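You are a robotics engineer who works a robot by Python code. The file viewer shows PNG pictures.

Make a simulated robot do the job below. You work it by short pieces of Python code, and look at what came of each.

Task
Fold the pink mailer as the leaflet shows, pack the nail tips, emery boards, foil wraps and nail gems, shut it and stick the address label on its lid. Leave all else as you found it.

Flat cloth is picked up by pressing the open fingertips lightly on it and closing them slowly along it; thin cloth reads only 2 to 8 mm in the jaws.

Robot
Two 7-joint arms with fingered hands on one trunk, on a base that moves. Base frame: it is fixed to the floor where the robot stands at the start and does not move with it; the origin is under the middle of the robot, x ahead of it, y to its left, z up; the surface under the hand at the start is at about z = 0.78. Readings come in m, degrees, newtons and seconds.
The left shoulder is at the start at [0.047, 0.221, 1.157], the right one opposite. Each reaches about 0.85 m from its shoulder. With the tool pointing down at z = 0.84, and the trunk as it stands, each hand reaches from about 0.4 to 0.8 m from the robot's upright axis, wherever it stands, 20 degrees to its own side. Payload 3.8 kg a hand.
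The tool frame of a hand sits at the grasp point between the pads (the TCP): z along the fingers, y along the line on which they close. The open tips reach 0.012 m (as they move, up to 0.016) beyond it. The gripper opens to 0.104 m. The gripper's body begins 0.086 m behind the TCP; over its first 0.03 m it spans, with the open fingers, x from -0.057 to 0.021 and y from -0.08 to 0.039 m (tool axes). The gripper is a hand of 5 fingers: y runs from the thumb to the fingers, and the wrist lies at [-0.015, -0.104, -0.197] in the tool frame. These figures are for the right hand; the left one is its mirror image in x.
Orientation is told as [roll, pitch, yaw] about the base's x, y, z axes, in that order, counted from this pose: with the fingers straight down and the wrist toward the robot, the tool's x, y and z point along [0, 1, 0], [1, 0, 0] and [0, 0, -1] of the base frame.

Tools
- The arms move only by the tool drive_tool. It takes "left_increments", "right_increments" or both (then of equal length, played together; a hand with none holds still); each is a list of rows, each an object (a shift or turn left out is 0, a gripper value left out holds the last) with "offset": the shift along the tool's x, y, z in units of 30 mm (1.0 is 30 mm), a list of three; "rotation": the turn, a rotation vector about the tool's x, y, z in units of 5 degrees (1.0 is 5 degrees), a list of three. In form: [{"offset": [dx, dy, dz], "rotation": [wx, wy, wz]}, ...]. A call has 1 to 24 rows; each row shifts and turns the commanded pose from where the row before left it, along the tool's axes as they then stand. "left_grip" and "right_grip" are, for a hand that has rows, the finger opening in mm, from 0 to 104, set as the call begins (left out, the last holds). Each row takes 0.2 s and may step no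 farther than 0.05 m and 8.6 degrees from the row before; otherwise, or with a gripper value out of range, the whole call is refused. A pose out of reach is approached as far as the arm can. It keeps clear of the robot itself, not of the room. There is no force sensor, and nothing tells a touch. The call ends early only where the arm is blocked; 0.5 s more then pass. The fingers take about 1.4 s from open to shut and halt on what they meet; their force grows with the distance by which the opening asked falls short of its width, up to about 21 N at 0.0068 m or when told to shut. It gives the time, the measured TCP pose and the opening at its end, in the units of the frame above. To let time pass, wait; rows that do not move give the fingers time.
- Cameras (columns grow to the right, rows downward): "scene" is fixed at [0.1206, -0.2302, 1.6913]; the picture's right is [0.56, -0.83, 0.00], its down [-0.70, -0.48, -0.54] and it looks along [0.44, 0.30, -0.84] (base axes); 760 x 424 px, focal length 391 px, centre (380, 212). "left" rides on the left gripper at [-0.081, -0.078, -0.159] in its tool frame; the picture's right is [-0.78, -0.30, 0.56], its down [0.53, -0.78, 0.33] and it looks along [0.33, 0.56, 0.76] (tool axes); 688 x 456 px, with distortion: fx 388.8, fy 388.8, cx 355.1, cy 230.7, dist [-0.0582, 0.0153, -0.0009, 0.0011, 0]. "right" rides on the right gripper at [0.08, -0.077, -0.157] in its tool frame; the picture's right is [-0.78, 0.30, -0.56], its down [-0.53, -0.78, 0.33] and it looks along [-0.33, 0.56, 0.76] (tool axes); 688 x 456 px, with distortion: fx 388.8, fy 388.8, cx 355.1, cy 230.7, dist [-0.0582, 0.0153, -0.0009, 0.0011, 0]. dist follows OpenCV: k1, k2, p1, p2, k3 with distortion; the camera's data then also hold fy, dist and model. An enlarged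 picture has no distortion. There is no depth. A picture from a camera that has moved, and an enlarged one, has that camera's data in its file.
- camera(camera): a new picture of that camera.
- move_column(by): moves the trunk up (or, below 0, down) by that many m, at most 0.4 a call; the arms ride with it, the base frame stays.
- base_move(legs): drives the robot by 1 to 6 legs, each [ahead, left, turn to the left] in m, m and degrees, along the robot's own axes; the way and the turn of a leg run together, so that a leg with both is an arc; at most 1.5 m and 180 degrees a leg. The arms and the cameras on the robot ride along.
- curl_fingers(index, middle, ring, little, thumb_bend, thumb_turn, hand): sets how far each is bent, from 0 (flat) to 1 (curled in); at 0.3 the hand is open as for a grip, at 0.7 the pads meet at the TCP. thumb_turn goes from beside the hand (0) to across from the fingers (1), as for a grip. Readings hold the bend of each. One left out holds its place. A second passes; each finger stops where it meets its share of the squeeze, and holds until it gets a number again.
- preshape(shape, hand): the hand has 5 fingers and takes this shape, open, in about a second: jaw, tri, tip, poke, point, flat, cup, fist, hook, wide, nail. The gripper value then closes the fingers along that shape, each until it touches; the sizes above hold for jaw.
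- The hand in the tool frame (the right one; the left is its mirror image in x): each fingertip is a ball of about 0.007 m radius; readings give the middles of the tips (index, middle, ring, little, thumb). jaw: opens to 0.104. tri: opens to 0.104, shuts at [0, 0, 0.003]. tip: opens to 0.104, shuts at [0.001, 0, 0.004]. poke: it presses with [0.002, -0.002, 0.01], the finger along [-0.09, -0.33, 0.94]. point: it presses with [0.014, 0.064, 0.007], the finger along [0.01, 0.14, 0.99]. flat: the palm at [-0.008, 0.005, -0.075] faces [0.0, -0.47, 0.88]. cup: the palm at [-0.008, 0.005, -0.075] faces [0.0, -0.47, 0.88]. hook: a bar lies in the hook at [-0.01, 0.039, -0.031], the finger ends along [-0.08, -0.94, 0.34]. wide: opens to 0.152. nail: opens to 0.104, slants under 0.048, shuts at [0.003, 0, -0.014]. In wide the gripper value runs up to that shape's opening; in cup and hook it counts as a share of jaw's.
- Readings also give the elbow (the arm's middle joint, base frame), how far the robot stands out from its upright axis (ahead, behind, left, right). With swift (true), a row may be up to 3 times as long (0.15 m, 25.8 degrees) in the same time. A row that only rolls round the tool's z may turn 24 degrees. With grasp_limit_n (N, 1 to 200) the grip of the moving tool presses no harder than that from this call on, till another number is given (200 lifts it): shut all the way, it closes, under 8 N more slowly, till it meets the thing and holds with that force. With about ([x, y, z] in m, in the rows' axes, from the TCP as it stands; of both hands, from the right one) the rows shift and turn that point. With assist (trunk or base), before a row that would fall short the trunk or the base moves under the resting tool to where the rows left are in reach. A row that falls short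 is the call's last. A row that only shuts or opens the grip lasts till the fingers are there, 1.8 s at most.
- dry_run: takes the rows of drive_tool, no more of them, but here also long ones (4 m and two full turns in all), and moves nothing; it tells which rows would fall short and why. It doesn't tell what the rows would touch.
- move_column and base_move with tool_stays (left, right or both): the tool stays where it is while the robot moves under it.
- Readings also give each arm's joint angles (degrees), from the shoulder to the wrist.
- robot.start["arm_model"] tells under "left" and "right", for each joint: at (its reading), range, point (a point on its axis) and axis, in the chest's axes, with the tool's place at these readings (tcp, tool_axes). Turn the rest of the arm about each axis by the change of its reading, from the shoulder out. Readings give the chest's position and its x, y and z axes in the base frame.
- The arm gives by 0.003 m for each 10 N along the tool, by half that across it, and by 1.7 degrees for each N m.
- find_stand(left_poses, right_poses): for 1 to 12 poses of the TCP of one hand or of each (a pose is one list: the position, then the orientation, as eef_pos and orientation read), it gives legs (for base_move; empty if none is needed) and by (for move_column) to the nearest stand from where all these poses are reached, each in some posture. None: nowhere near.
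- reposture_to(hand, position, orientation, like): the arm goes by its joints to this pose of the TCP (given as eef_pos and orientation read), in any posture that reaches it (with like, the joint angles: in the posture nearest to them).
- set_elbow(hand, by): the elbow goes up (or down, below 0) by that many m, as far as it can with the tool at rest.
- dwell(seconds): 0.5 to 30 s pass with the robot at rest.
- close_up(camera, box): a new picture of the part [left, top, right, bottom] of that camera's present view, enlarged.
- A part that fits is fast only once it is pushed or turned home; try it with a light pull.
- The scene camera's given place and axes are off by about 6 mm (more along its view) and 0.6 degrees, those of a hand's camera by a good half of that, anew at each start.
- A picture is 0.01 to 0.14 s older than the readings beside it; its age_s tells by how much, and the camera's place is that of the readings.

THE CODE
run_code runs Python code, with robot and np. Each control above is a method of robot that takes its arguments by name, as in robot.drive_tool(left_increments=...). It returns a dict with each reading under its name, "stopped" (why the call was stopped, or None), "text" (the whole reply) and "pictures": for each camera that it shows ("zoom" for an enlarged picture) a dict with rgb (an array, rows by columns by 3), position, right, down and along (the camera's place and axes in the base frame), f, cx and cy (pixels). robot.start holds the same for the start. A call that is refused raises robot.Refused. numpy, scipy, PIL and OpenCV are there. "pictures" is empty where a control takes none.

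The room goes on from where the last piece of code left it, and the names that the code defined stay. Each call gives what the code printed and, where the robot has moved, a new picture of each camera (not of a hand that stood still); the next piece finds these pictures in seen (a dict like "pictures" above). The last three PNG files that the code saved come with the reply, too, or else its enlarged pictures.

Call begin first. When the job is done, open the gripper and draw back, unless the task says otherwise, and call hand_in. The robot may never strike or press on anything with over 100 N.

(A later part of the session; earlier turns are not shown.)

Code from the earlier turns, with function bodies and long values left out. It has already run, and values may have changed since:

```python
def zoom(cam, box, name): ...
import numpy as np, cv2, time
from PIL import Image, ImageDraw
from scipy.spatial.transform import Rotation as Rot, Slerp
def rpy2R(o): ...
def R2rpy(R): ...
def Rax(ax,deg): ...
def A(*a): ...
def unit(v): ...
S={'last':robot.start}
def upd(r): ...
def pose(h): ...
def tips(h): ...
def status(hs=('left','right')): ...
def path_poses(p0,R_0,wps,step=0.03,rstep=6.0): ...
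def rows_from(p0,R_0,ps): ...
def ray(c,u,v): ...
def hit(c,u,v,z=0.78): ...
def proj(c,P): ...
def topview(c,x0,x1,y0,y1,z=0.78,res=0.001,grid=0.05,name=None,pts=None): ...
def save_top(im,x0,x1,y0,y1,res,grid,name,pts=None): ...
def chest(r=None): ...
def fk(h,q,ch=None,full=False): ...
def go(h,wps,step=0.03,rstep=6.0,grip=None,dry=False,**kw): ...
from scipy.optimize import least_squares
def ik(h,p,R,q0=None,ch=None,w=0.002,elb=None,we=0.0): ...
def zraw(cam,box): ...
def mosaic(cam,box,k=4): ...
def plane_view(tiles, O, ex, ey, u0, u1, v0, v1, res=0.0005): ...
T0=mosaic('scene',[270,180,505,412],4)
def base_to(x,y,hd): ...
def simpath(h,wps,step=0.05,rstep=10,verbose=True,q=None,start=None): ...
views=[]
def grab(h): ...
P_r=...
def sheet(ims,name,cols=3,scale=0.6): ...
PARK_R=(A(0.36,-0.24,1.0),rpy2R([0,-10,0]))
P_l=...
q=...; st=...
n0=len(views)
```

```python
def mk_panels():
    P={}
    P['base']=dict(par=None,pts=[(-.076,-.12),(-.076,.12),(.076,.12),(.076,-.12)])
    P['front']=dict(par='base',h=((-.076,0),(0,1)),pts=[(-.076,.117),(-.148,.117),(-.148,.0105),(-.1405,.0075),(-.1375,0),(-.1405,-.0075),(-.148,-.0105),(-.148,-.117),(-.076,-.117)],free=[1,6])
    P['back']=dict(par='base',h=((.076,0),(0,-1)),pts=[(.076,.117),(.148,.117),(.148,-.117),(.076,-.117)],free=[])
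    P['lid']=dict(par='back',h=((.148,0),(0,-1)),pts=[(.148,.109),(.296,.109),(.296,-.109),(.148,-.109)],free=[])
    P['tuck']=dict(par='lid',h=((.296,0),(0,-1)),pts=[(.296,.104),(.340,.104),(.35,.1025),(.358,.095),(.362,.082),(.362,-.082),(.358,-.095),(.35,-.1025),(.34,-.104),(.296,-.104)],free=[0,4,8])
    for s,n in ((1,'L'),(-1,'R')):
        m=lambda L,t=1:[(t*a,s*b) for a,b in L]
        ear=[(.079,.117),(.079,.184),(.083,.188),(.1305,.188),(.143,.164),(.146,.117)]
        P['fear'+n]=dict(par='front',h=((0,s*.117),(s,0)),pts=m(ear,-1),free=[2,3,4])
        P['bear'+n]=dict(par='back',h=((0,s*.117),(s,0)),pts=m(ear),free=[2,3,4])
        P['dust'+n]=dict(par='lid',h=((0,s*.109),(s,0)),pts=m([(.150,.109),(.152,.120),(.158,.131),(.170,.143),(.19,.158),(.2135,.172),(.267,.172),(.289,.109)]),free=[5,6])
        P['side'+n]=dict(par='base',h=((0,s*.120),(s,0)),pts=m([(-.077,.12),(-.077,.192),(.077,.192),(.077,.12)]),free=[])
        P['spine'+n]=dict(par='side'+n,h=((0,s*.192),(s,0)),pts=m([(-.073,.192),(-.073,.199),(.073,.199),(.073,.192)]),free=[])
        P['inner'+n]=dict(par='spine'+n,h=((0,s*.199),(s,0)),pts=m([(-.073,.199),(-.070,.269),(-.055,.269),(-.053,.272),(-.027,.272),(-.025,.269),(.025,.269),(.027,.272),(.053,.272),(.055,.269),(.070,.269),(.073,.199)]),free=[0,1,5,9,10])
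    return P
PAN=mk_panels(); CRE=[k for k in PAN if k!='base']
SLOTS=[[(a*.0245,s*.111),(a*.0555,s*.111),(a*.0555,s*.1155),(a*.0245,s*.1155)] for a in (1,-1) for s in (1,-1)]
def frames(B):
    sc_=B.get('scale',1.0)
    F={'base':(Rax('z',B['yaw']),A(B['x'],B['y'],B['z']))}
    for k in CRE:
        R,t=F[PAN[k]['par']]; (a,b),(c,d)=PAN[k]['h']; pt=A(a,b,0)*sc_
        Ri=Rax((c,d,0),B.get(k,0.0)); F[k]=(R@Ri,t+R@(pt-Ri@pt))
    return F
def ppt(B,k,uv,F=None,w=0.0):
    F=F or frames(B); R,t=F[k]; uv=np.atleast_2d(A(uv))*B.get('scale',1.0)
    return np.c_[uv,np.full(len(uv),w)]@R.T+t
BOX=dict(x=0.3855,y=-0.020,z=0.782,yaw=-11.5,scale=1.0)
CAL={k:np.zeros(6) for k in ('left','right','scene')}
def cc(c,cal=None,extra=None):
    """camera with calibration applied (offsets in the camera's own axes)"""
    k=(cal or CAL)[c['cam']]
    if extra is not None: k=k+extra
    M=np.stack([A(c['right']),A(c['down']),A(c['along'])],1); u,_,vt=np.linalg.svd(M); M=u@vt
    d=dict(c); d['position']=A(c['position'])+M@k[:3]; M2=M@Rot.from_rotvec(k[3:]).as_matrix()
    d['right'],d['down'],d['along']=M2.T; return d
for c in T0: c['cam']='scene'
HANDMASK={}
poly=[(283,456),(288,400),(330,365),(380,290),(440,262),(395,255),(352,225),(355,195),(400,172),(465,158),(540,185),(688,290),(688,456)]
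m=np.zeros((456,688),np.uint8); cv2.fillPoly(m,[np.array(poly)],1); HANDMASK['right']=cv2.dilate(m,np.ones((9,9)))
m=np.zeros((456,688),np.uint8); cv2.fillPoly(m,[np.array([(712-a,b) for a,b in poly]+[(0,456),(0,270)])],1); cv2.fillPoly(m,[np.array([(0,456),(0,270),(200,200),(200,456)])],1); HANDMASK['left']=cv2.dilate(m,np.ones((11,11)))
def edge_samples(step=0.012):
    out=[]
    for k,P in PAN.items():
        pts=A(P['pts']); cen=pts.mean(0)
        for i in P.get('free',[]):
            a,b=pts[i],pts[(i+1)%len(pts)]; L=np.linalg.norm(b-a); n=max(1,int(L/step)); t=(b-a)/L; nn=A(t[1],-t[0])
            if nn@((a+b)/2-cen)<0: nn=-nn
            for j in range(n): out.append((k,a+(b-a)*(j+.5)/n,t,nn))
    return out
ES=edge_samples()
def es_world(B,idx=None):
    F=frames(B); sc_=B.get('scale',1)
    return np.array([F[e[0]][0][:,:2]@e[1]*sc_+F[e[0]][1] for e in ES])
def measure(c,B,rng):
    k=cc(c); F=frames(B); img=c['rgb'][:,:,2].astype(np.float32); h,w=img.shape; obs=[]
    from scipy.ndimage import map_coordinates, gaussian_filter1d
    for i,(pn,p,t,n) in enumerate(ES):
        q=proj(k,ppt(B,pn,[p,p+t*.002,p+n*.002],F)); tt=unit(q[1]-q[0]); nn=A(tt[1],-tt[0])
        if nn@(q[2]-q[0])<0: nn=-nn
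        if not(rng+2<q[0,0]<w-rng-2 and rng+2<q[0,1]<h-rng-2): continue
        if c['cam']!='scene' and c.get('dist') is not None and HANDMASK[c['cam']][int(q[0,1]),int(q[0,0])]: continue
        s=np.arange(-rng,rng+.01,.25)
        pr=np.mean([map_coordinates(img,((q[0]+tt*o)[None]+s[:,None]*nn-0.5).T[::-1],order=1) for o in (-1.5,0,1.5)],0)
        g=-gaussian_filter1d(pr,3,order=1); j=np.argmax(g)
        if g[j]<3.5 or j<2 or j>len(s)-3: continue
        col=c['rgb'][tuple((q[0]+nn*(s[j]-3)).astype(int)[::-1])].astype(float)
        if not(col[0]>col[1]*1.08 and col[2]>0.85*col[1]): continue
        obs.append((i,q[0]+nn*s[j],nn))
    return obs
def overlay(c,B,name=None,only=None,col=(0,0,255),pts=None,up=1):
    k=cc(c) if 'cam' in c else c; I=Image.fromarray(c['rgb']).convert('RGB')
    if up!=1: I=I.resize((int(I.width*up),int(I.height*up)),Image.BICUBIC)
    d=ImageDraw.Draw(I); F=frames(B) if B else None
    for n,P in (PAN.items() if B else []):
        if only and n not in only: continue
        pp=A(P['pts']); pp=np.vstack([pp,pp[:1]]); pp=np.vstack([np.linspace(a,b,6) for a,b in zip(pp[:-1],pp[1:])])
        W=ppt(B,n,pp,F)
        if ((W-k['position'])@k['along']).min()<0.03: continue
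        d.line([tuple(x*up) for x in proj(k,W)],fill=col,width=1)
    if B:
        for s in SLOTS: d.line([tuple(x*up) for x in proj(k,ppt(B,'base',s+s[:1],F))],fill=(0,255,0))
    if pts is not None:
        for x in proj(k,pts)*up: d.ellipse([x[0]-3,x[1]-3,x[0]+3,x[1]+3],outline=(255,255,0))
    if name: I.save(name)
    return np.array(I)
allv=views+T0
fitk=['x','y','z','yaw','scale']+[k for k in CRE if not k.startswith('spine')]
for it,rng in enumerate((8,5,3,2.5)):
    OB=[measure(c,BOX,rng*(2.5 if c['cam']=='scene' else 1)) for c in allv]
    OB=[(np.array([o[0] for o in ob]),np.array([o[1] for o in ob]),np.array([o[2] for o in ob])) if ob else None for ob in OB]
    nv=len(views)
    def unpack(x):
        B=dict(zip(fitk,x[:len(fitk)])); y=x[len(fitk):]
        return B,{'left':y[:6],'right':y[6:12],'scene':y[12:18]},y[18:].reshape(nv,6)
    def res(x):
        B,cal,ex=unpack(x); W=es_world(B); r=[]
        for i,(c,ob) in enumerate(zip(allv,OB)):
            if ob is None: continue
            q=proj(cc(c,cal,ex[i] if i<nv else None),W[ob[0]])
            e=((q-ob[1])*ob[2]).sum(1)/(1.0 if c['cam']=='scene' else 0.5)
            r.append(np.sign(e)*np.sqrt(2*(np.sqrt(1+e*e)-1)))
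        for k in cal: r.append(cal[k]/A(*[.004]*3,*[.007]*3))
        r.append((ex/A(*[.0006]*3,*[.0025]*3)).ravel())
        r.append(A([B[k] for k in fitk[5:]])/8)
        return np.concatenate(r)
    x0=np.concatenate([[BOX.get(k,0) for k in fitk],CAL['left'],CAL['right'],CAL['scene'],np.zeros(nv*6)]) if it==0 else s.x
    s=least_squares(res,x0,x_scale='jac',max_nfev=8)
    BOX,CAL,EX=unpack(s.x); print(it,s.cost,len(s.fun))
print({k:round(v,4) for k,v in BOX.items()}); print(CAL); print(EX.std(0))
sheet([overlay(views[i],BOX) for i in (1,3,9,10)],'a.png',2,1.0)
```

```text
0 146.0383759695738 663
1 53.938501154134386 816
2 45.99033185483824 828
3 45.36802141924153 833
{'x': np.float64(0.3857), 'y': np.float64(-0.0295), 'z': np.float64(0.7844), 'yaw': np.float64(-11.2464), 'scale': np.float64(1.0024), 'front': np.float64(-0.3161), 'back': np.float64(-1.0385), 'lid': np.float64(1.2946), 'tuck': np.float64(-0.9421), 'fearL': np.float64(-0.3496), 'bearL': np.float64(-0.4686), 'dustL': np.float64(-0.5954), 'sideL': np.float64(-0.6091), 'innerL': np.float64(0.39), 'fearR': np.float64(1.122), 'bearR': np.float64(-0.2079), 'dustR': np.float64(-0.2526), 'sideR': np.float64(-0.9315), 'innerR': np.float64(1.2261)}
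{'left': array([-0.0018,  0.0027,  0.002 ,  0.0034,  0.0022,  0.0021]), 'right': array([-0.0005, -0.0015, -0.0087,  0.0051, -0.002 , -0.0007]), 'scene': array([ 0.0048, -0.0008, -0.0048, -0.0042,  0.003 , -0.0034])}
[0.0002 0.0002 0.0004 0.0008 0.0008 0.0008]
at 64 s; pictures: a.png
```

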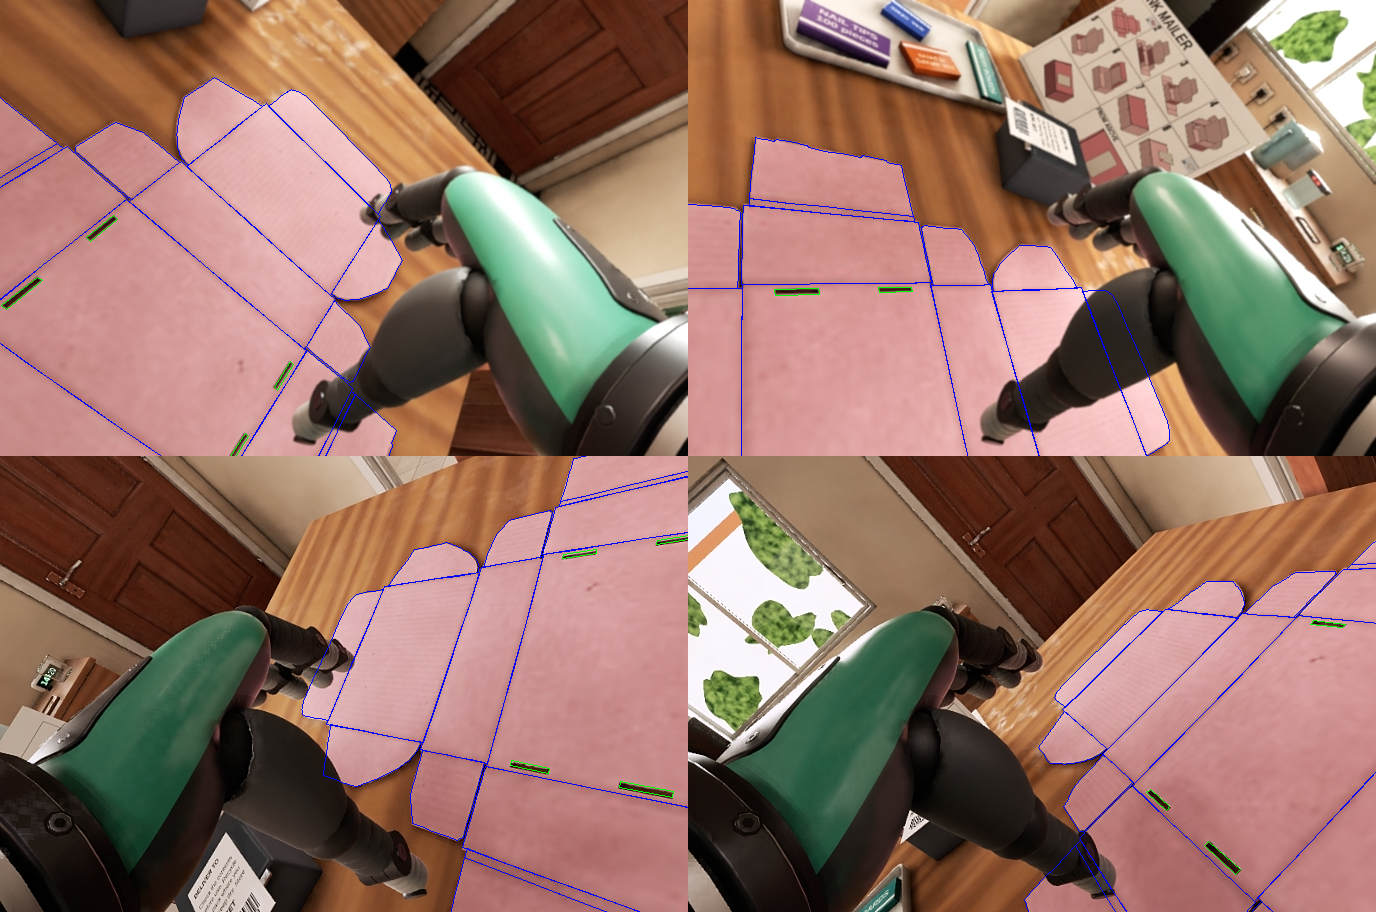

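```python
tg=[(A(0.33,0.28,0.97),rpy2R([0,-30,-25])),(A(0.25,0.30,0.84),rpy2R([0,-50,-45]))]
simpath('left',tg)
r=go('left',tg,grip=20); status(['left'])
c=grab('left')
pt=ppt(BOX,'fearL',[(-0.14,0.17),(-0.07,0.269),(-0.148,0.0)])
q=proj(cc(c),pt); print(q)
def zoom_at(cam,P,k,name=None,B=None,c=None,pts=None,only=None):
    c=c or grab(cam); q=proj(cc(c),P)[0]; W,H=(760,424) if cam=='scene' else (688,456)
    w,h=W/k,H/k; l=np.clip(q[0]-w/2,0,W-w); t=np.clip(q[1]-h/2,0,H-h)
    z=dict(zraw(cam,[round(l),round(t),round(l+w),round(t+h)])); z['cam']=cam
    if name:
        if B or pts is not None: overlay(z,B,name,pts=pts,only=only)
        else: Image.fromarray(z['rgb']).save(name)
    return z
zoom_at('left',pt[0],5,'a.png',c=c); zoom_at('left',pt[1],5,'b.png',c=c);
```

```text
left worst 0.01 ymin 0.271 q [-24.  56. -28.  90.  27.  45.  11.] elb [-0.0772  0.562   1.1424] wrist [0.1063 0.4648 0.8868]
left [0.2504, 0.2993, 0.8416] [-0.1, -50.2, -45.1] open 0.0191 jaw J [-19.6, 60.1, -36.0, 89.6, 34.2, 47.4, 6.6] elb [-0.06, 0.5686, 1.1532]
t 67.2 stopped None base [-0.1327, 0.107, -11.4] chest [-0.1571, 0.1129, 1.3112]
[[523.203  248.1459]
 [388.745  324.1441]
 [661.3839 125.0292]]
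at 67 s; pictures: scene, left, a.png, b.png
```

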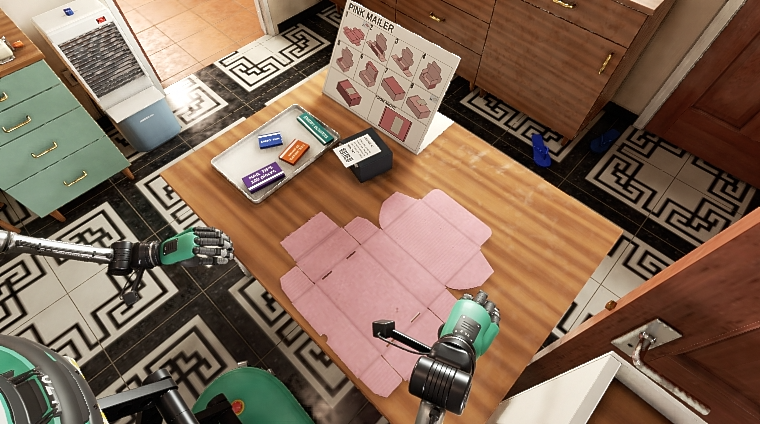

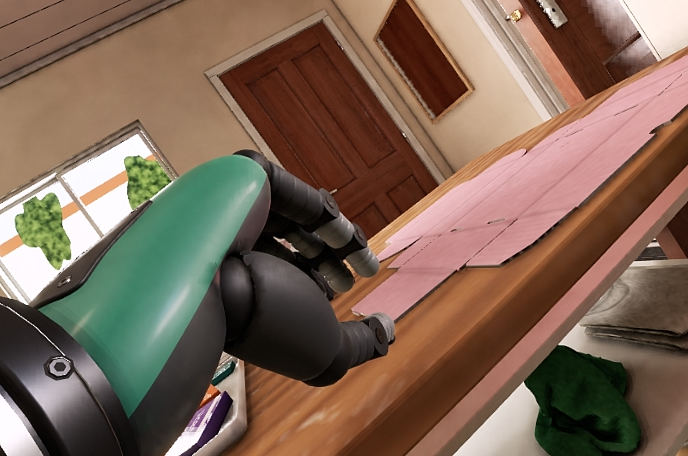

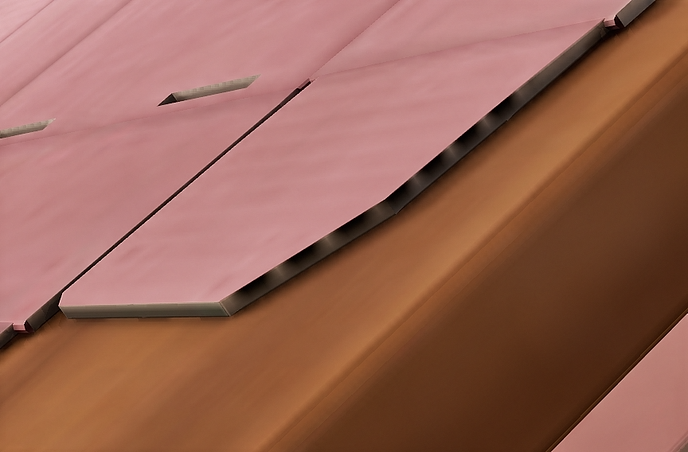

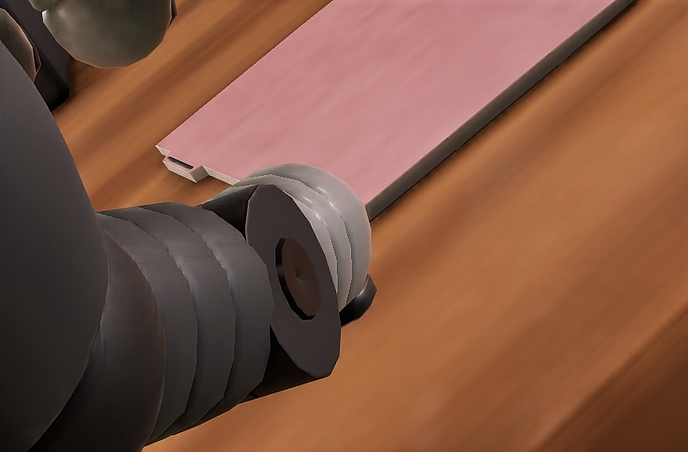

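```python
go('left',(A(0.30,0.27,0.88),rpy2R([0,-50,-65])))
tg=(A(0.38,0.0,0.90),rpy2R([0,0,-11]))
simpath('right',tg)
go('right',tg)
HS={}
ims=[]
c=grab('left')
for shp,g in (('jaw',104),('jaw',0),('nail',45),('nail',10),('poke',None),('point',None),('flat',None),('wide',None),('hook',None)):
    r=upd(robot.preshape(shape=shp,hand='right'))
    if g is not None: r=upd(robot.drive_tool(right_increments=[{}]*8,right_grip=g))
    z=zoom_at('left',pose('right')[0]+A(0,0,0.04),2.0,c=c); z['pose_r']=pose('right'); z['tips']=A(r['right_fingertips']); HS[(shp,g)]=z
    print(shp,g,r['right_bend'],r['right_fingertips'],r['right_opening'])
    ims.append(overlay(z,None,pts=tips('right')))
sheet(ims[:4],'a.png',2,1.0); sheet(ims[4:],'b.png',3,0.8)
status()
```

```text
right worst 0.0 ymin -0.288 q [ 28.   6. -42.  85.  -2. -73.  43.] elb [-0.0129 -0.1512  1.061 ] wrist [0.2747 0.0052 1.0973]
jaw 104 [0.3, 0.3, 0.3, 0.3, 0.3, 0.97] [[0.0059, 0.0585, 0.0028], [-0.011, 0.0584, 0.0037], [-0.0285, 0.0593, -0.0002], [-0.0429, 0.0574, -0.0192], [-0.0002, -0.0584, 0.0023]] 0.1037
jaw 0 [0.71, 0.71, 0.71, 0.71, 0.73, 1.0] [[0.0064, 0.0033, 0.0038], [-0.0117, 0.0019, 0.004], [-0.0265, 0.0039, 0.0002], [-0.0428, 0.0049, -0.0119], [-0.0016, 0.002, 0.0008]] 0.0001
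nail 45 [0.62, 0.93, 0.95, 0.96, 0.4, 1.0] [[0.0011, 0.0294, -0.0137], [-0.0097, -0.0044, -0.0474], [-0.0243, -0.0068, -0.0554], [-0.0367, -0.0083, -0.0625], [0.0001, -0.0303, -0.0143]] 0.0451
nail 10 [0.74, 0.93, 0.95, 0.96, 0.5, 1.0] [[0.0026, 0.0124, -0.0139], [-0.0097, -0.0044, -0.0474], [-0.0243, -0.0068, -0.0554], [-0.0366, -0.0075, -0.0616], [0.0018, -0.0126, -0.0154]] 0.0111
poke None [0.66, 0.9, 0.92, 0.93, 1.0, 0.93] [[0.0022, 0.0074, 0.0051], [-0.0092, -0.0031, -0.0418], [-0.0246, -0.0073, -0.0512], [-0.0376, -0.0082, -0.0577], [0.0114, 0.0012, -0.0386]] 0.0
point None [0.27, 0.97, 0.97, 0.96, 1.0, 0.61] [[0.0145, 0.0647, -0.0014], [-0.0096, -0.0083, -0.053], [-0.0243, -0.0102, -0.057], [-0.0383, -0.0108, -0.0611], [0.0177, 0.0337, -0.0276]] 0.0
flat None [0.02, 0.02, 0.05, 0.13, 0.33, 0.16] [[0.0125, 0.0939, -0.0225], [-0.0108, 0.1032, -0.0161], [-0.0336, 0.0921, -0.0176], [-0.0559, 0.0687, -0.029], [0.0403, 0.056, -0.0476]] 0.096
wide None [0.14, 0.14, 0.11, 0.0, 0.01, 0.78] [[0.0053, 0.0827, -0.0155], [-0.0103, 0.0859, -0.0139], [-0.0287, 0.0853, -0.0172], [-0.0468, 0.0752, -0.0362], [0.0087, -0.0754, -0.0082]] 0.1275
hook None [0.58, 0.51, 0.53, 0.62, 0.77, 0.19] [[0.0077, 0.0336, -0.0164], [-0.0101, 0.0384, -0.0101], [-0.0279, 0.0344, -0.0144], [-0.047, 0.0244, -0.0278], [0.0486, 0.0494, -0.0411]] 0.0403
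left [0.3001, 0.2707, 0.8774] [0.0, -49.9, -64.7] open 0.0191 jaw J [5.4, 62.7, -49.4, 81.3, 11.1, 51.6, 33.7] elb [0.0047, 0.5595, 1.1607]
right [0.3773, 0.0007, 0.9] [0.0, -0.3, -11.0] open 0.0403 hook J [31.8, 9.8, -48.6, 84.8, 1.9, -73.1, 48.4] elb [-0.0026, -0.1739, 1.0724]
t 94.8 stopped None base [-0.1327, 0.107, -11.4] chest [-0.1569, 0.1132, 1.3109]
at 95 s; pictures: scene, right, left, a.png, b.png
```

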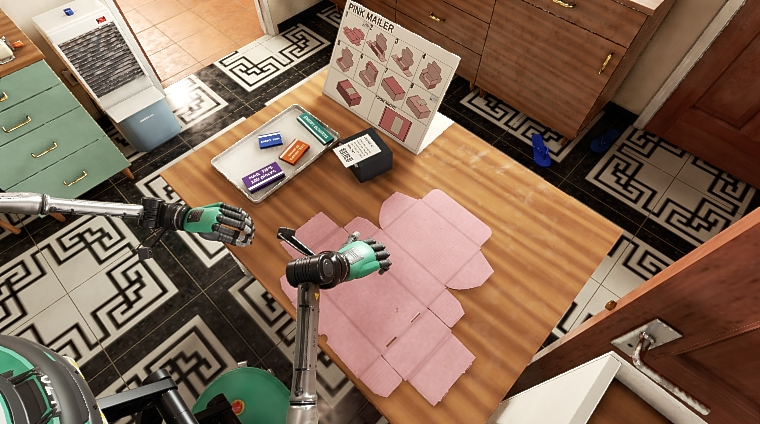

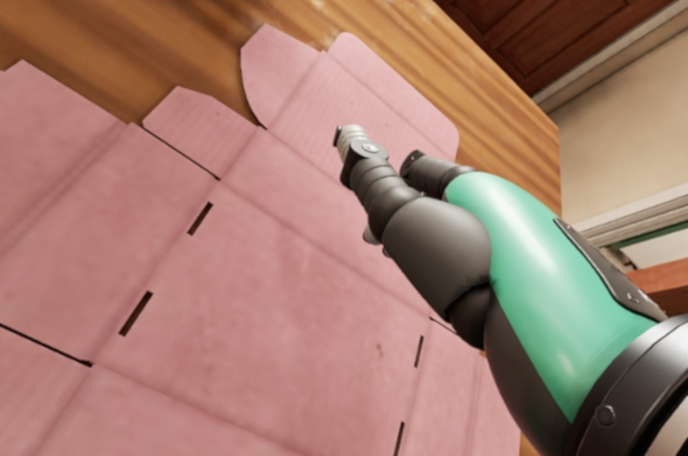

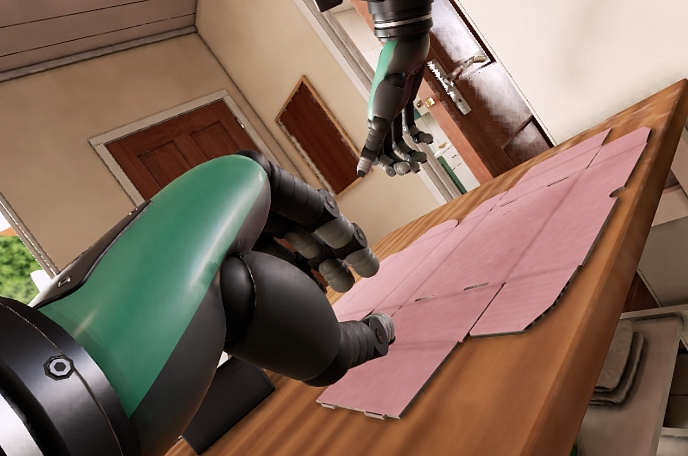

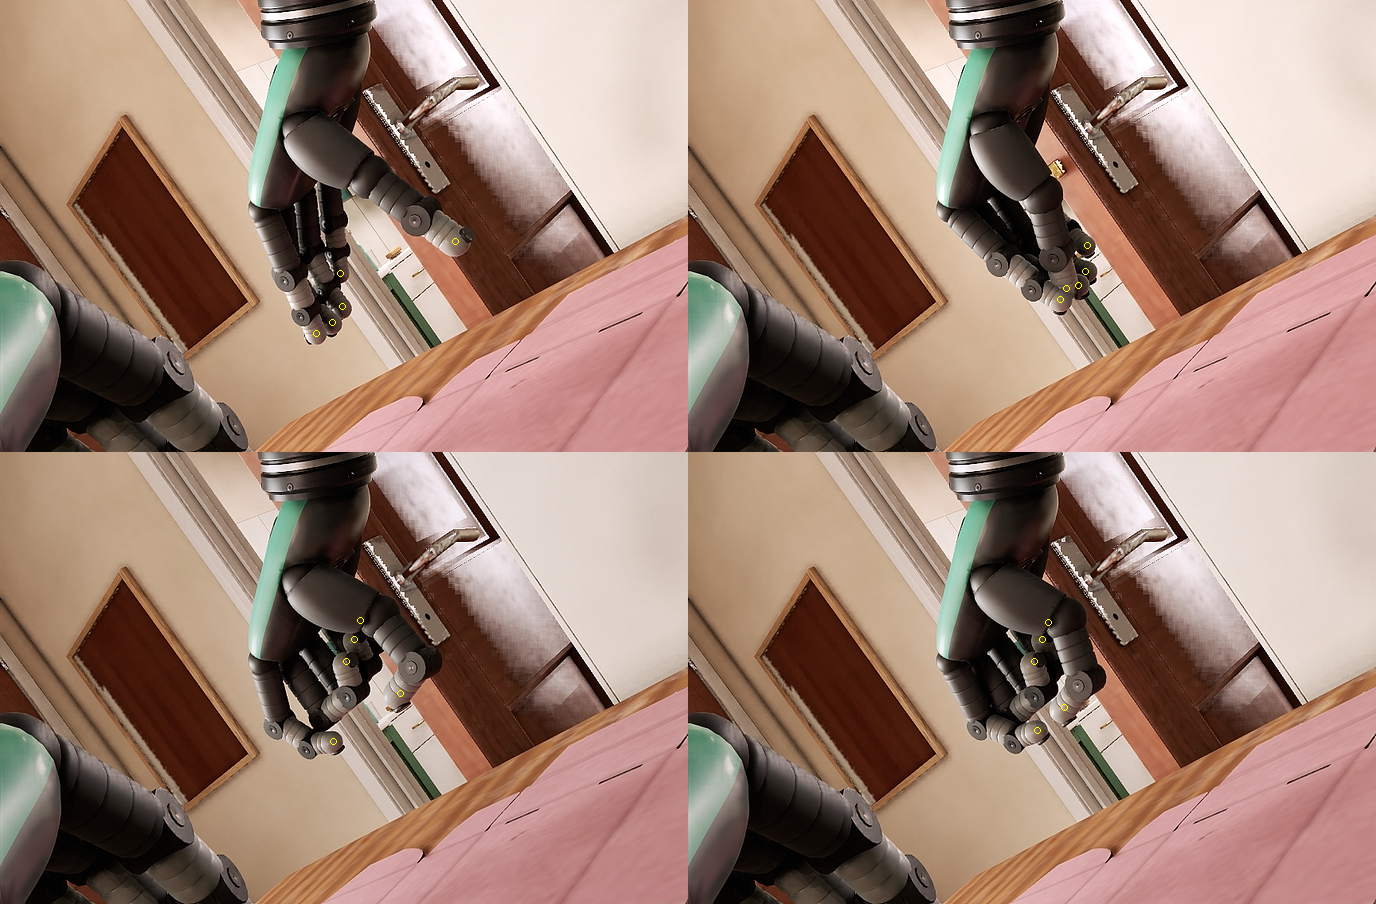

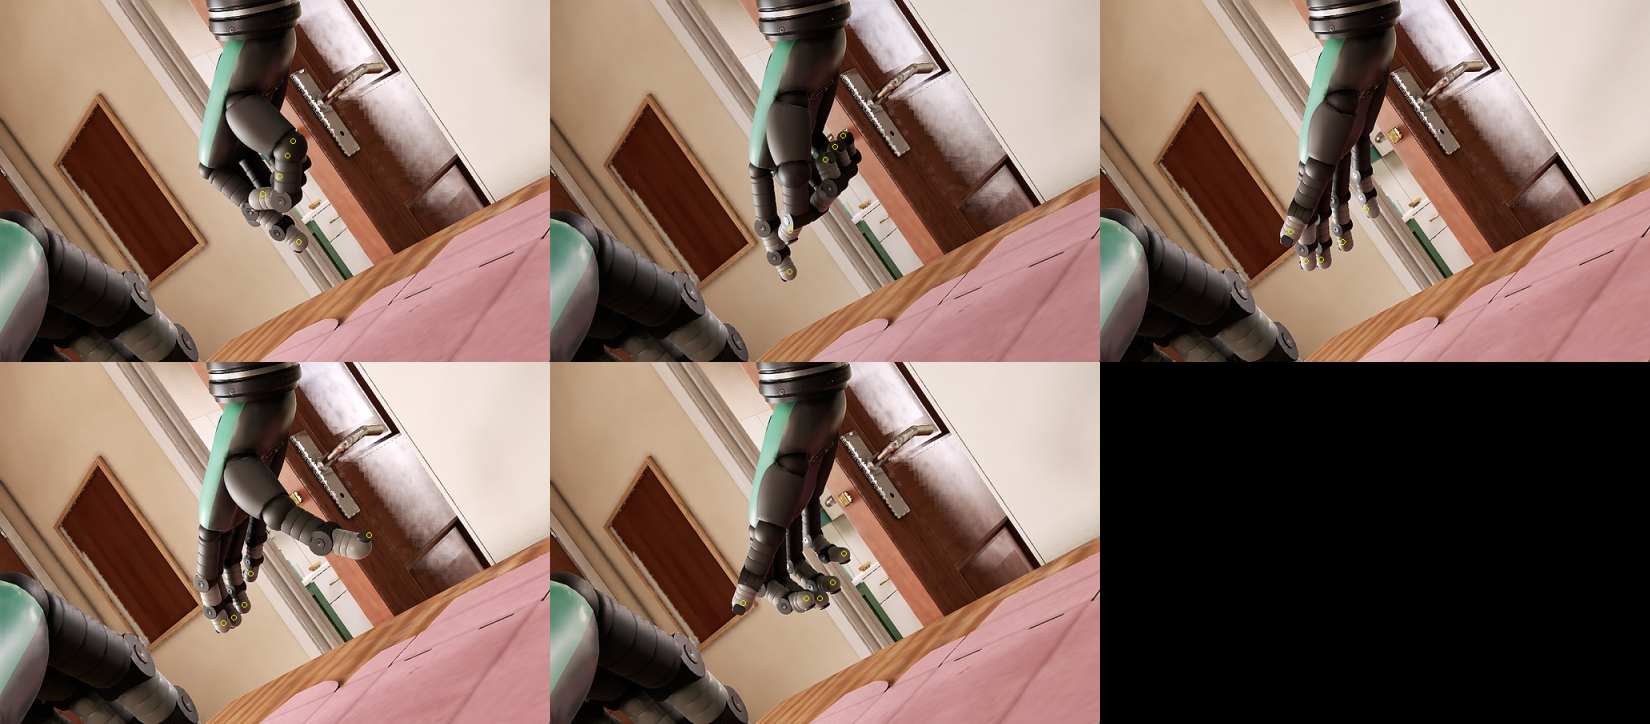

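```python
def side_view(z,p,R,name,y0=-0.09,y1=0.11,z0=-0.16,z1=0.03,res=0.00025,xo=0.0,tp=None):
    # picture up = -tool z ; left = +tool y
    im=plane_view([cc(z)],p+R[:,0]*xo,-R[:,2],R[:,1],-z1,-z0,y0,y1,res)
    save_top(im,-z1,-z0,y0,y1,res,0.01 if res<0.0002 else 0.02,name,None if tp is None else [(-t[2],t[1]) for t in tp])
go('left',(A(0.33,0.25,0.90),rpy2R([0,-50,-85])))
c=grab('left')
r=upd(robot.preshape(shape='nail',hand='right')); r=upd(robot.drive_tool(right_increments=[{}]*8,right_grip=45))
p,R=pose('right')
z=zoom_at('left',p+A(0,0,0.03),4.5,c=c); side_view(z,p,R,'a.png',-0.06,0.06,-0.07,0.01,0.00012,tp=A(r['right_fingertips']))
r=upd(robot.preshape(shape='jaw',hand='right')); r=upd(robot.drive_tool(right_increments=[{}]*8,right_grip=104))
z=zoom_at('left',p+A(0,0,0.06),2,c=c); side_view(z,p,R,'b.png',tp=A(r['right_fingertips']))
r=upd(robot.drive_tool(right_increments=[{}]*9,right_grip=4)); print(r['right_fingertips'])
z=zoom_at('left',p+A(0,0,0.06),2,c=c); side_view(z,p,R,'c.png',tp=A(r['right_fingertips']))
```

```text
[[0.0059, 0.0093, 0.0045], [-0.0104, 0.0094, 0.0038], [-0.0283, 0.0109, 0.0002], [-0.0417, 0.0117, -0.0116], [0.0001, -0.0085, 0.0035]]
at 109 s; pictures: scene, right, left, a.png, b.png, c.png
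```

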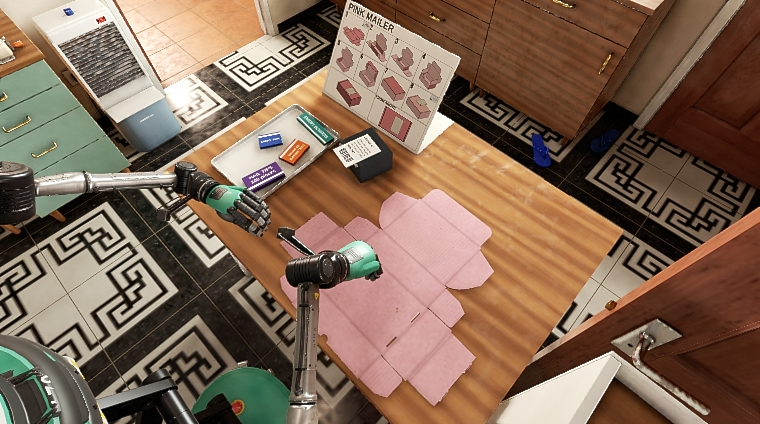

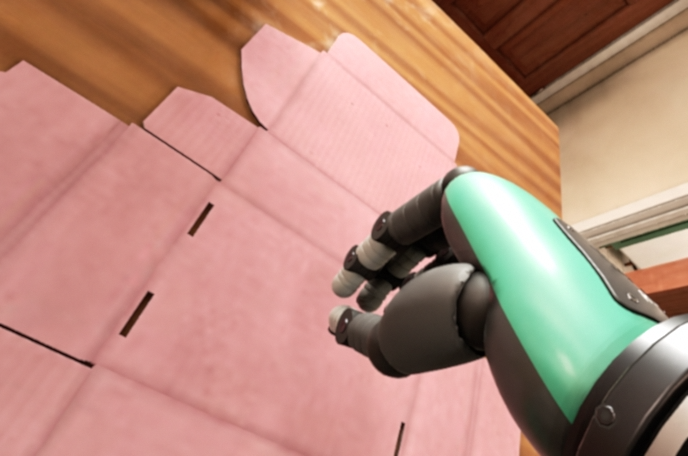

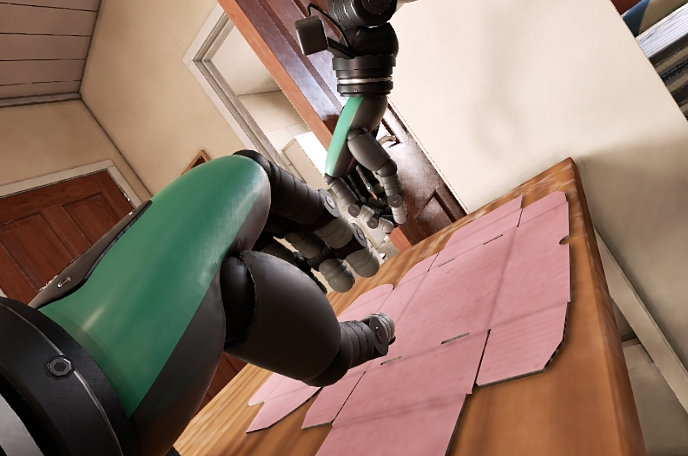

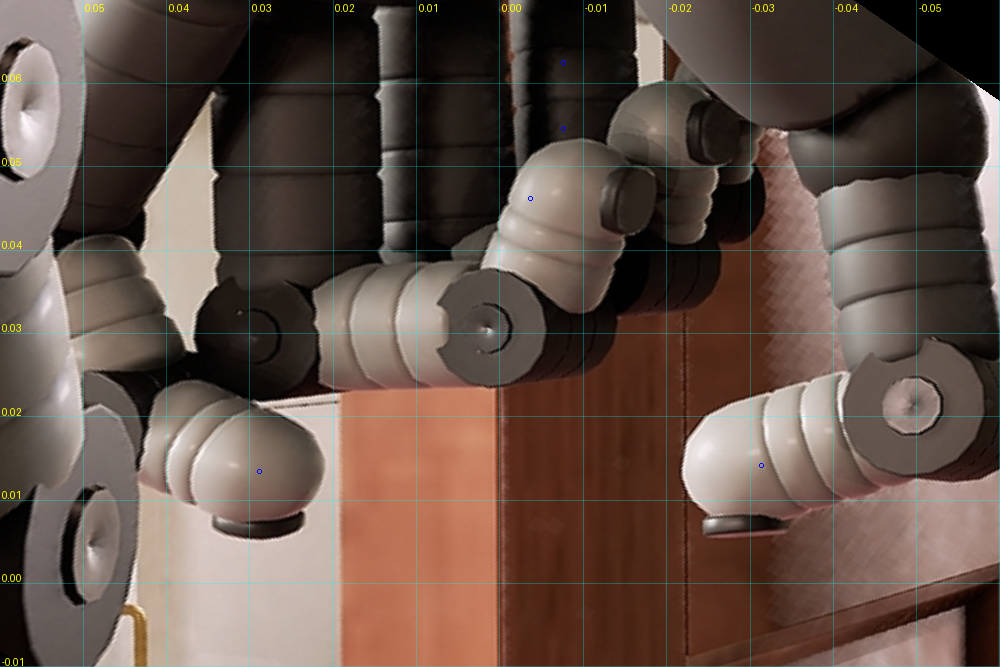

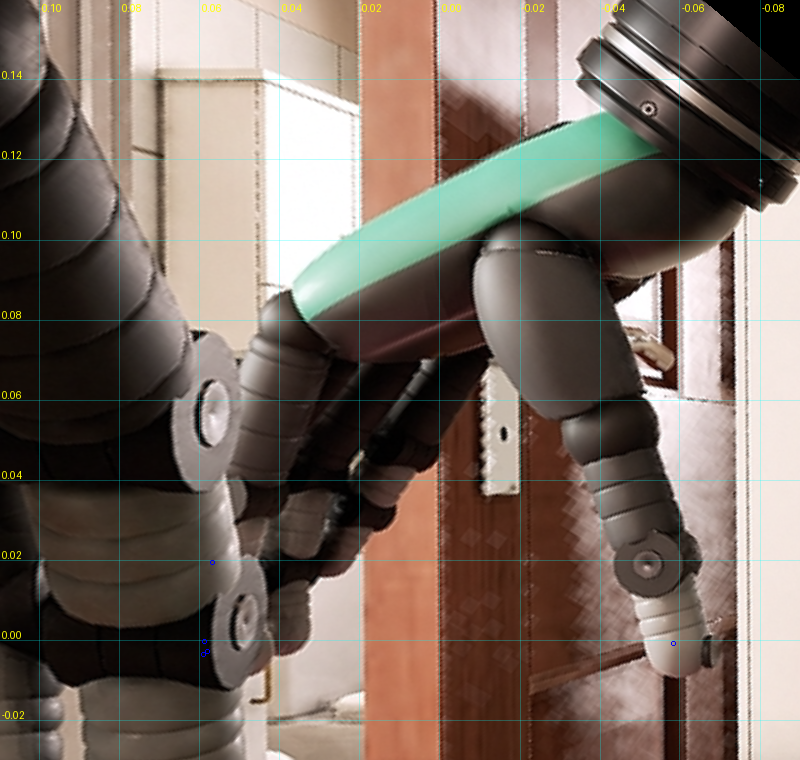

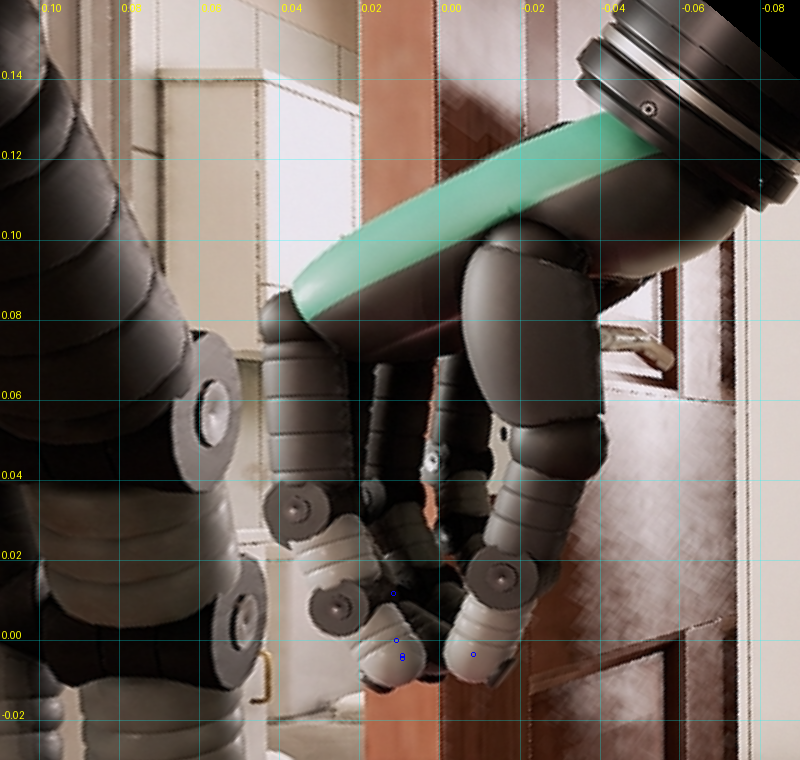

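```python
CMD={h:pose(h) for h in ('left','right')}
def sync(h,k=1.0):
    p,R=pose(h); p0,R_0=CMD[h]
    CMD[h]=(p0+k*(p-p0), R_0@Rot.from_rotvec(k*Rot.from_matrix(R_0.T@R).as_rotvec()).as_matrix())
def err(h):
    p,R=pose(h); p0,R_0=CMD[h]
    return (p-p0)*1000, np.degrees(Rot.from_matrix(R@R_0.T).as_rotvec())
def play(ps,grips=None,**kw):
    """ps: {hand:[poses]} equal lengths"""
    n=max(len(v) for v in ps.values())
    ps={h:list(v)+[v[-1]]*(n-len(v)) for h,v in ps.items()}
    for i in range(0,n,24):
        a=dict(kw)
        for h,v in ps.items():
            a[h+'_increments']=rows_from(*CMD[h],v[i:i+24])
            if grips and grips.get(h) is not None: a[h+'_grip']=grips[h]
        r=upd(robot.drive_tool(**a))
        for h,v in ps.items(): CMD[h]=v[min(i+24,n)-1]
        if r['stopped']:
            print('STOPPED',r['stopped'])
            for h in ps: sync(h)
            raise RuntimeError('stopped: '+str(r['stopped']))
    return r
def mv(h,wps,step=0.03,rstep=6.0,grip=None,free=False,hold=0,**kw):
    if isinstance(wps,tuple): wps=[wps]
    wps=[(A(p),CMD[h][1] if R is None else R) for p,R in wps]
    ps=path_poses(*CMD[h],wps,step,rstep); ps+= [ps[-1]]*hold
    r=play({h:ps},{h:grip},**kw)
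    if free: sync(h,0.3)
    if h=='right' and r['right_elbow'][1]<-0.29: print('!! right elbow y',r['right_elbow'])
    return r
def mv2(wl,wr,step=0.03,rstep=6.0,grips=None,**kw):
    ps={}
    for h,w in (('left',wl),('right',wr)):
        if isinstance(w,tuple): w=[w]
        w=[(A(p),CMD[h][1] if R is None else R) for p,R in w]
        ps[h]=path_poses(*CMD[h],w,step,rstep)
    return play(ps,grips,**kw)
def rel(h,d,**kw): return mv(h,(CMD[h][0]+A(d),None),**kw)
def grip(h,g,n=7,**kw): return play({h:[CMD[h]]*n},{h:g},**kw)
def shape(h,s,g=None):
    r=upd(robot.preshape(shape=s,hand=h))
    r=grip(h,g) if g is not None else upd(robot.dwell(seconds=0.6))
    return r
def curl(h,i=None,m=None,r=None,l=None,tb=None,tt=None):
    a={k:v for k,v in dict(index=i,middle=m,ring=r,little=l,thumb_bend=tb,thumb_turn=tt).items() if v is not None}
    upd(robot.curl_fingers(hand=h,**a)); return upd(robot.dwell(seconds=0.6))
def W(u,v,w=0.0,B=None):
    B=B or BOX; return A(B['x'],B['y'],B['z'])+Rax('z',B['yaw'])@A(u,v,w)
def Wi(P,B=None):
    B=B or BOX; return (A(P)-A(B['x'],B['y'],B['z']))@Rax('z',B['yaw'])
def RB(roll,pitch,yaw,B=None):
    B=B or BOX; return Rax('z',B['yaw'])@rpy2R([roll,pitch,yaw])
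def rep(h):
    e,a=err(h); print(h,'err mm',e.round(1),'deg',a.round(1),'bend',S['last'][h+'_bend'],'J',S['last'][h+'_joint angles'],'elb',S['last'][h+'_elbow'])
BOX0=dict(BOX)
for k in CRE: BOX[k]=0.0
BOX['z']=0.7835
# right hand up and aside, left hand over the base
mv('right',(A(0.36,-0.2,0.98),RB(0,-10,10)),free=True)
tg=[(A(0.36,0.2,0.97),RB(0,-25,-45)),(W(0.0,0.03,0.10),RB(0,0,-35))]
simpath('left',tg)
mv('left',tg,grip=90,free=True)
mv('left',(W(0.0,0.03,0.02),None),free=True); rep('left')
for w in (0.014,0.012,0.010,0.008,0.006):
    mv('left',(W(0.0,0.03,w),None),hold=1); print(w,err('left')[0].round(1),(tips('left')[:,2]-0.007).round(4),S['last']['left_bend'])
```

```text
!! right elbow y [-0.0873, -0.3173, 1.1154]
left worst 0.02 ymin 0.086 q [  98.    5. -146.   77.   50.  -12.   84.] elb [0.2133 0.2745 1.3238] wrist [0.3302 0.0856 1.0807]
left err mm [-1.3  0.1  0. ] deg [-0.1  0.1 -0.1] bend [0.35, 0.35, 0.36, 0.38, 0.35, 0.98] J [79.3, 8.2, -134.7, 62.7, 47.9, -13.8, 69.0] elb [0.2035, 0.2845, 1.2349]
0.014 [-0.   0.8  0.1] [0.7865 0.7868 0.791  0.8054 0.7877] [0.35, 0.35, 0.36, 0.38, 0.35, 0.98]
0.012 [-1.1  0.9 -0.2] [0.7842 0.7845 0.7887 0.8031 0.7854] [0.35, 0.35, 0.36, 0.38, 0.35, 0.98]
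0.01 [-0.2  1.1  0.4] [0.783  0.7833 0.7874 0.8018 0.7838] [0.35, 0.35, 0.36, 0.38, 0.35, 0.98]
0.008 [-0.9 -1.4  2.7] [0.7834 0.7835 0.7879 0.8023 0.784 ] [0.35, 0.36, 0.36, 0.38, 0.35, 0.98]
0.006 [-1.1  0.9  4.6] [0.7835 0.7843 0.7881 0.8025 0.7837] [0.35, 0.36, 0.36, 0.38, 0.35, 0.98]
at 119 s; pictures: scene, right, left
```

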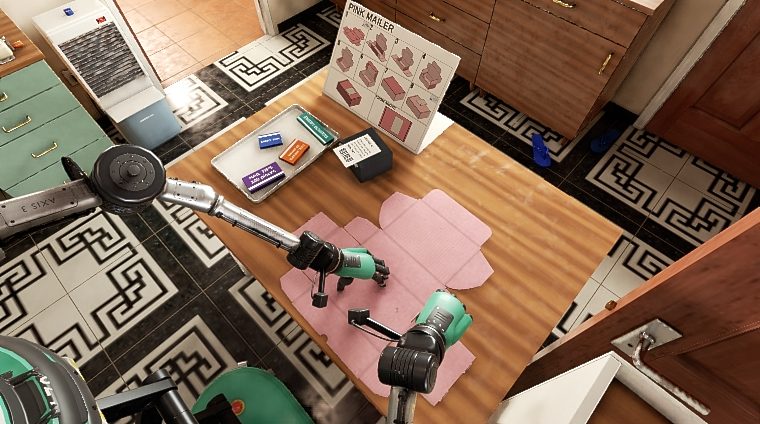

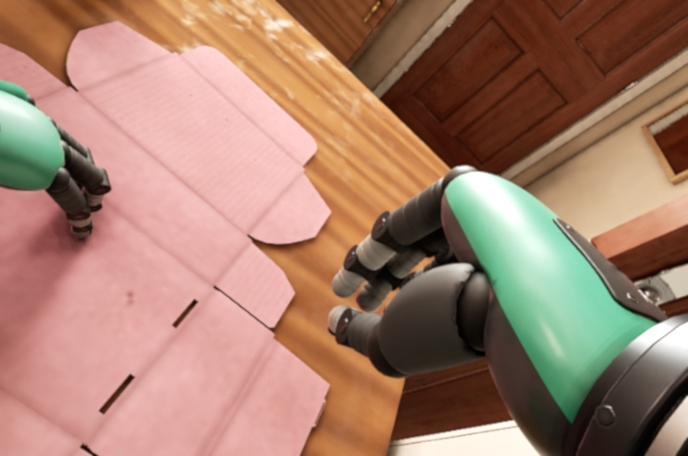

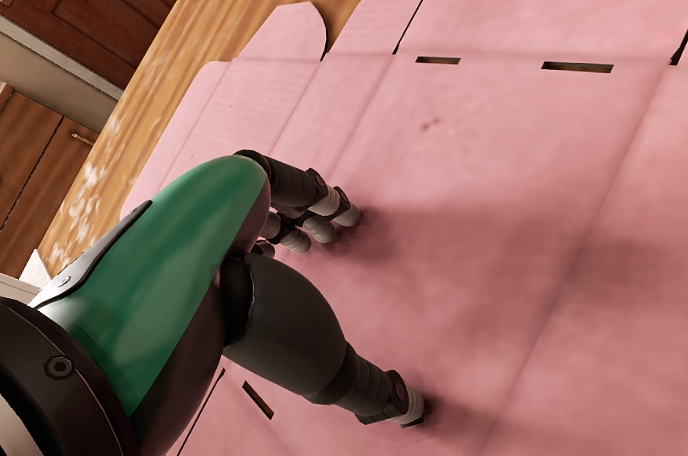

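```python
mv('left',(W(0.0,0.03,0.008),None))
MCP=[A(0.005,0.033,-0.080),A(-0.011,0.033,-0.080),A(-0.026,0.028,-0.082),A(-0.040,0.020,-0.086)]
FL=[(0.047,0.026,0.0195),(0.051,0.028,0.019),(0.047,0.026,0.019),(0.038,0.021,0.018)]
from scipy.optimize import brentq
def chain(base,tip,L,bend_dir,k=0.85):
    d=tip-base; D=np.linalg.norm(d); e1=d/D; e2=unit(bend_dir-e1*(bend_dir@e1))
    def pts(a): 
        an=np.array([0,a,a*(1+k)]); return np.cumsum(np.c_[np.cos(an),np.sin(an)]*A(L)[:,None],0)
    f=lambda a:np.linalg.norm(pts(a)[-1])-D
    a=0 if f(0)<=0 else (brentq(f,0,1.9) if f(1.9)<0 else 1.9)
    P=pts(a); t=-np.arctan2(P[-1,1],P[-1,0]); P=P@np.array([[np.cos(t),np.sin(t)],[-np.sin(t),np.cos(t)]])
    return [base]+[base+e1*x-e2*y for x,y in P[:2]]+[tip]
def hand_spheres(h,tp):
    """list of (name, centre in tool frame, radius)"""
    M=A(-1,1,1) if h=='left' else A(1,1,1); tp=A(tp)*M; out=[]
    def cap(n,a,b,r0,r1=None):
        r1=r1 or r0; a=A(a); b=A(b); k=max(2,int(np.linalg.norm(b-a)/(0.6*min(r0,r1)))+1)
        for t in np.linspace(0,1,k): out.append((n,(a+(b-a)*t)*M,r0+(r1-r0)*t))
    for i,n in enumerate(('index','middle','ring','little')):
        d=tp[i]-MCP[i]; c=chain(MCP[i],tp[i],FL[i],A(0,d[2],-d[1]))
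        cap(n+'1',c[0],c[1],0.0095,0.0085); cap(n+'2',c[1],c[2],0.008); cap(n+'3',c[2],c[3],0.0075,0.007)
    b=A(0.008,-0.02,-0.093); d=tp[4]-b
    c=chain(b,tp[4],(0.050,0.032,0.022),A(0.6,-1,0) if tp[4][0]<0.02 else A(1,-0.3,0),1.2)
    cap('thumb1',c[0],c[1],0.016,0.013); cap('thumb2',c[1],c[2],0.010); cap('thumb3',c[2],c[3],0.008,0.0075)
    for x in (0.005,-0.015,-0.036): cap('palm',(x,0.024+0.3*min(0,x+0.01),-0.084),(x*0.6-0.006,-0.05,-0.112),0.014,0.021)
    cap('wrist',(-0.015,-0.066,-0.136),(-0.015,-0.104,-0.197),0.033,0.038)
    cap('cam',(0.08,-0.082,-0.164),(0.085,-0.09,-0.175),0.022)
    cap('bracket',(0.0,-0.09,-0.17),(0.08,-0.09,-0.175),0.01)
    return out
def spheres(h,p=None,R=None,tp=None,q=None,arm=True):
    if p is None: p,R=pose(h)
    sp=hand_spheres(h,tp if tp is not None else S['last'][h+'_fingertips'])
    N=[s[0] for s in sp]; C=p+np.array([s[1] for s in sp])@R.T; r=np.array([s[2] for s in sp])
    if arm:
        if q is None: q=ik(h,p,R)[0]
        _,_,pts,ax=fk(h,q,full=True); ex=[]
        for t in np.linspace(0,1,14): ex.append(('forearm',pts[5]+(pts[3]-pts[5])*t,0.028))
        for t in (-0.02,0.02): ex.append(('drum',pts[5]+ax[5]*t,0.036))
        ex.append(('elbow',pts[3],0.066))
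        N+=[e[0] for e in ex]; C=np.vstack([C,[e[1] for e in ex]]); r=np.r_[r,[e[2] for e in ex]]
    return N,C,r
def gap_hands(a,b):
    D=np.linalg.norm(a[1][:,None]-b[1][None],axis=2)-a[2][:,None]-b[2][None]; i,j=np.unravel_index(D.argmin(),D.shape)
    return round(float(D[i,j]),3),a[0][i],b[0][j]
TH=0.0025
def gap_box(a,B,thr=0.004):
    F=frames(B); out=[]
    for k,P in PAN.items():
        R,t=F[k]; L=(a[1]-t)@R; pts=A(P['pts']); A_=pts; B_=np.roll(pts,-1,0); d=B_-A_
        tt=np.clip(((L[:,None,:2]-A_)*d).sum(2)/(d*d).sum(1),0,1); de=np.linalg.norm(L[:,None,:2]-(A_+tt[...,None]*d),axis=2).min(1)
        x,y=L[:,0:1],L[:,1:2]; ins=(((A_[:,1]>y)!=(B_[:,1]>y))&(x<d[:,0]*(y-A_[:,1])/(d[:,1]+1e-12)+A_[:,0])).sum(1)%2==1
        de[ins]=0; dz=np.maximum(np.abs(L[:,2]+TH/2)-TH/2,0); g=np.hypot(de,dz)-a[2]; i=g.argmin()
        if g[i]<thr: out.append('%s:%s%s %.0f'%(k,a[0][i],'(in)' if L[i,2]>-TH/2 else '(out)',g[i]*1000))
    return out
ZT=0.7808
def gap_env(a):
    C,r=a[1],a[2]; out=[]
    on=(C[:,0]>0.227+0.182*C[:,1]-r)
    g=np.where(on,C[:,2]-r-ZT,1); i=g.argmin()
    if g[i]<0.004: out.append('table:%s %.0f'%(a[0][i],g[i]*1000))
    g=np.where(C[:,0]<0.65,C[:,1]-r-(-0.40-0.06*(C[:,0]-0.0)),1); i=g.argmin()
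    if g[i]<0.04: out.append('CABINET:%s %.0f'%(a[0][i],g[i]*1000))
    return out
def draw_sph(c,sps,name,B=None):
    im=Image.fromarray(overlay(c,B)); d=ImageDraw.Draw(im); k=cc(c)
    for a in sps:
        for C,r in zip(a[1],a[2]):
            z=(C-k['position'])@k['along']
            if z<0.05: continue
            q=proj(k,C)[0]; rr=k['f']*r/z; d.ellipse([q[0]-rr,q[1]-rr,q[0]+rr,q[1]+rr],outline=(255,255,0))
    im.save(name)
z=HS[('nail',45)]; draw_sph(z,[spheres('right',*z['pose_r'],z['tips'],arm=False)],'a.png')
z=HS[('poke',None)]; draw_sph(z,[spheres('right',*z['pose_r'],z['tips'],arm=False)],'b.png')
z=zoom_at('scene',W(-0.05,0,0.15),2.5); draw_sph(z,[spheres('right',q=S['last']['right_joint angles']),spheres('left',q=S['last']['left_joint angles'])],'c.png')
```

```text
at 120 s; pictures: scene, left, a.png, b.png, c.png
```

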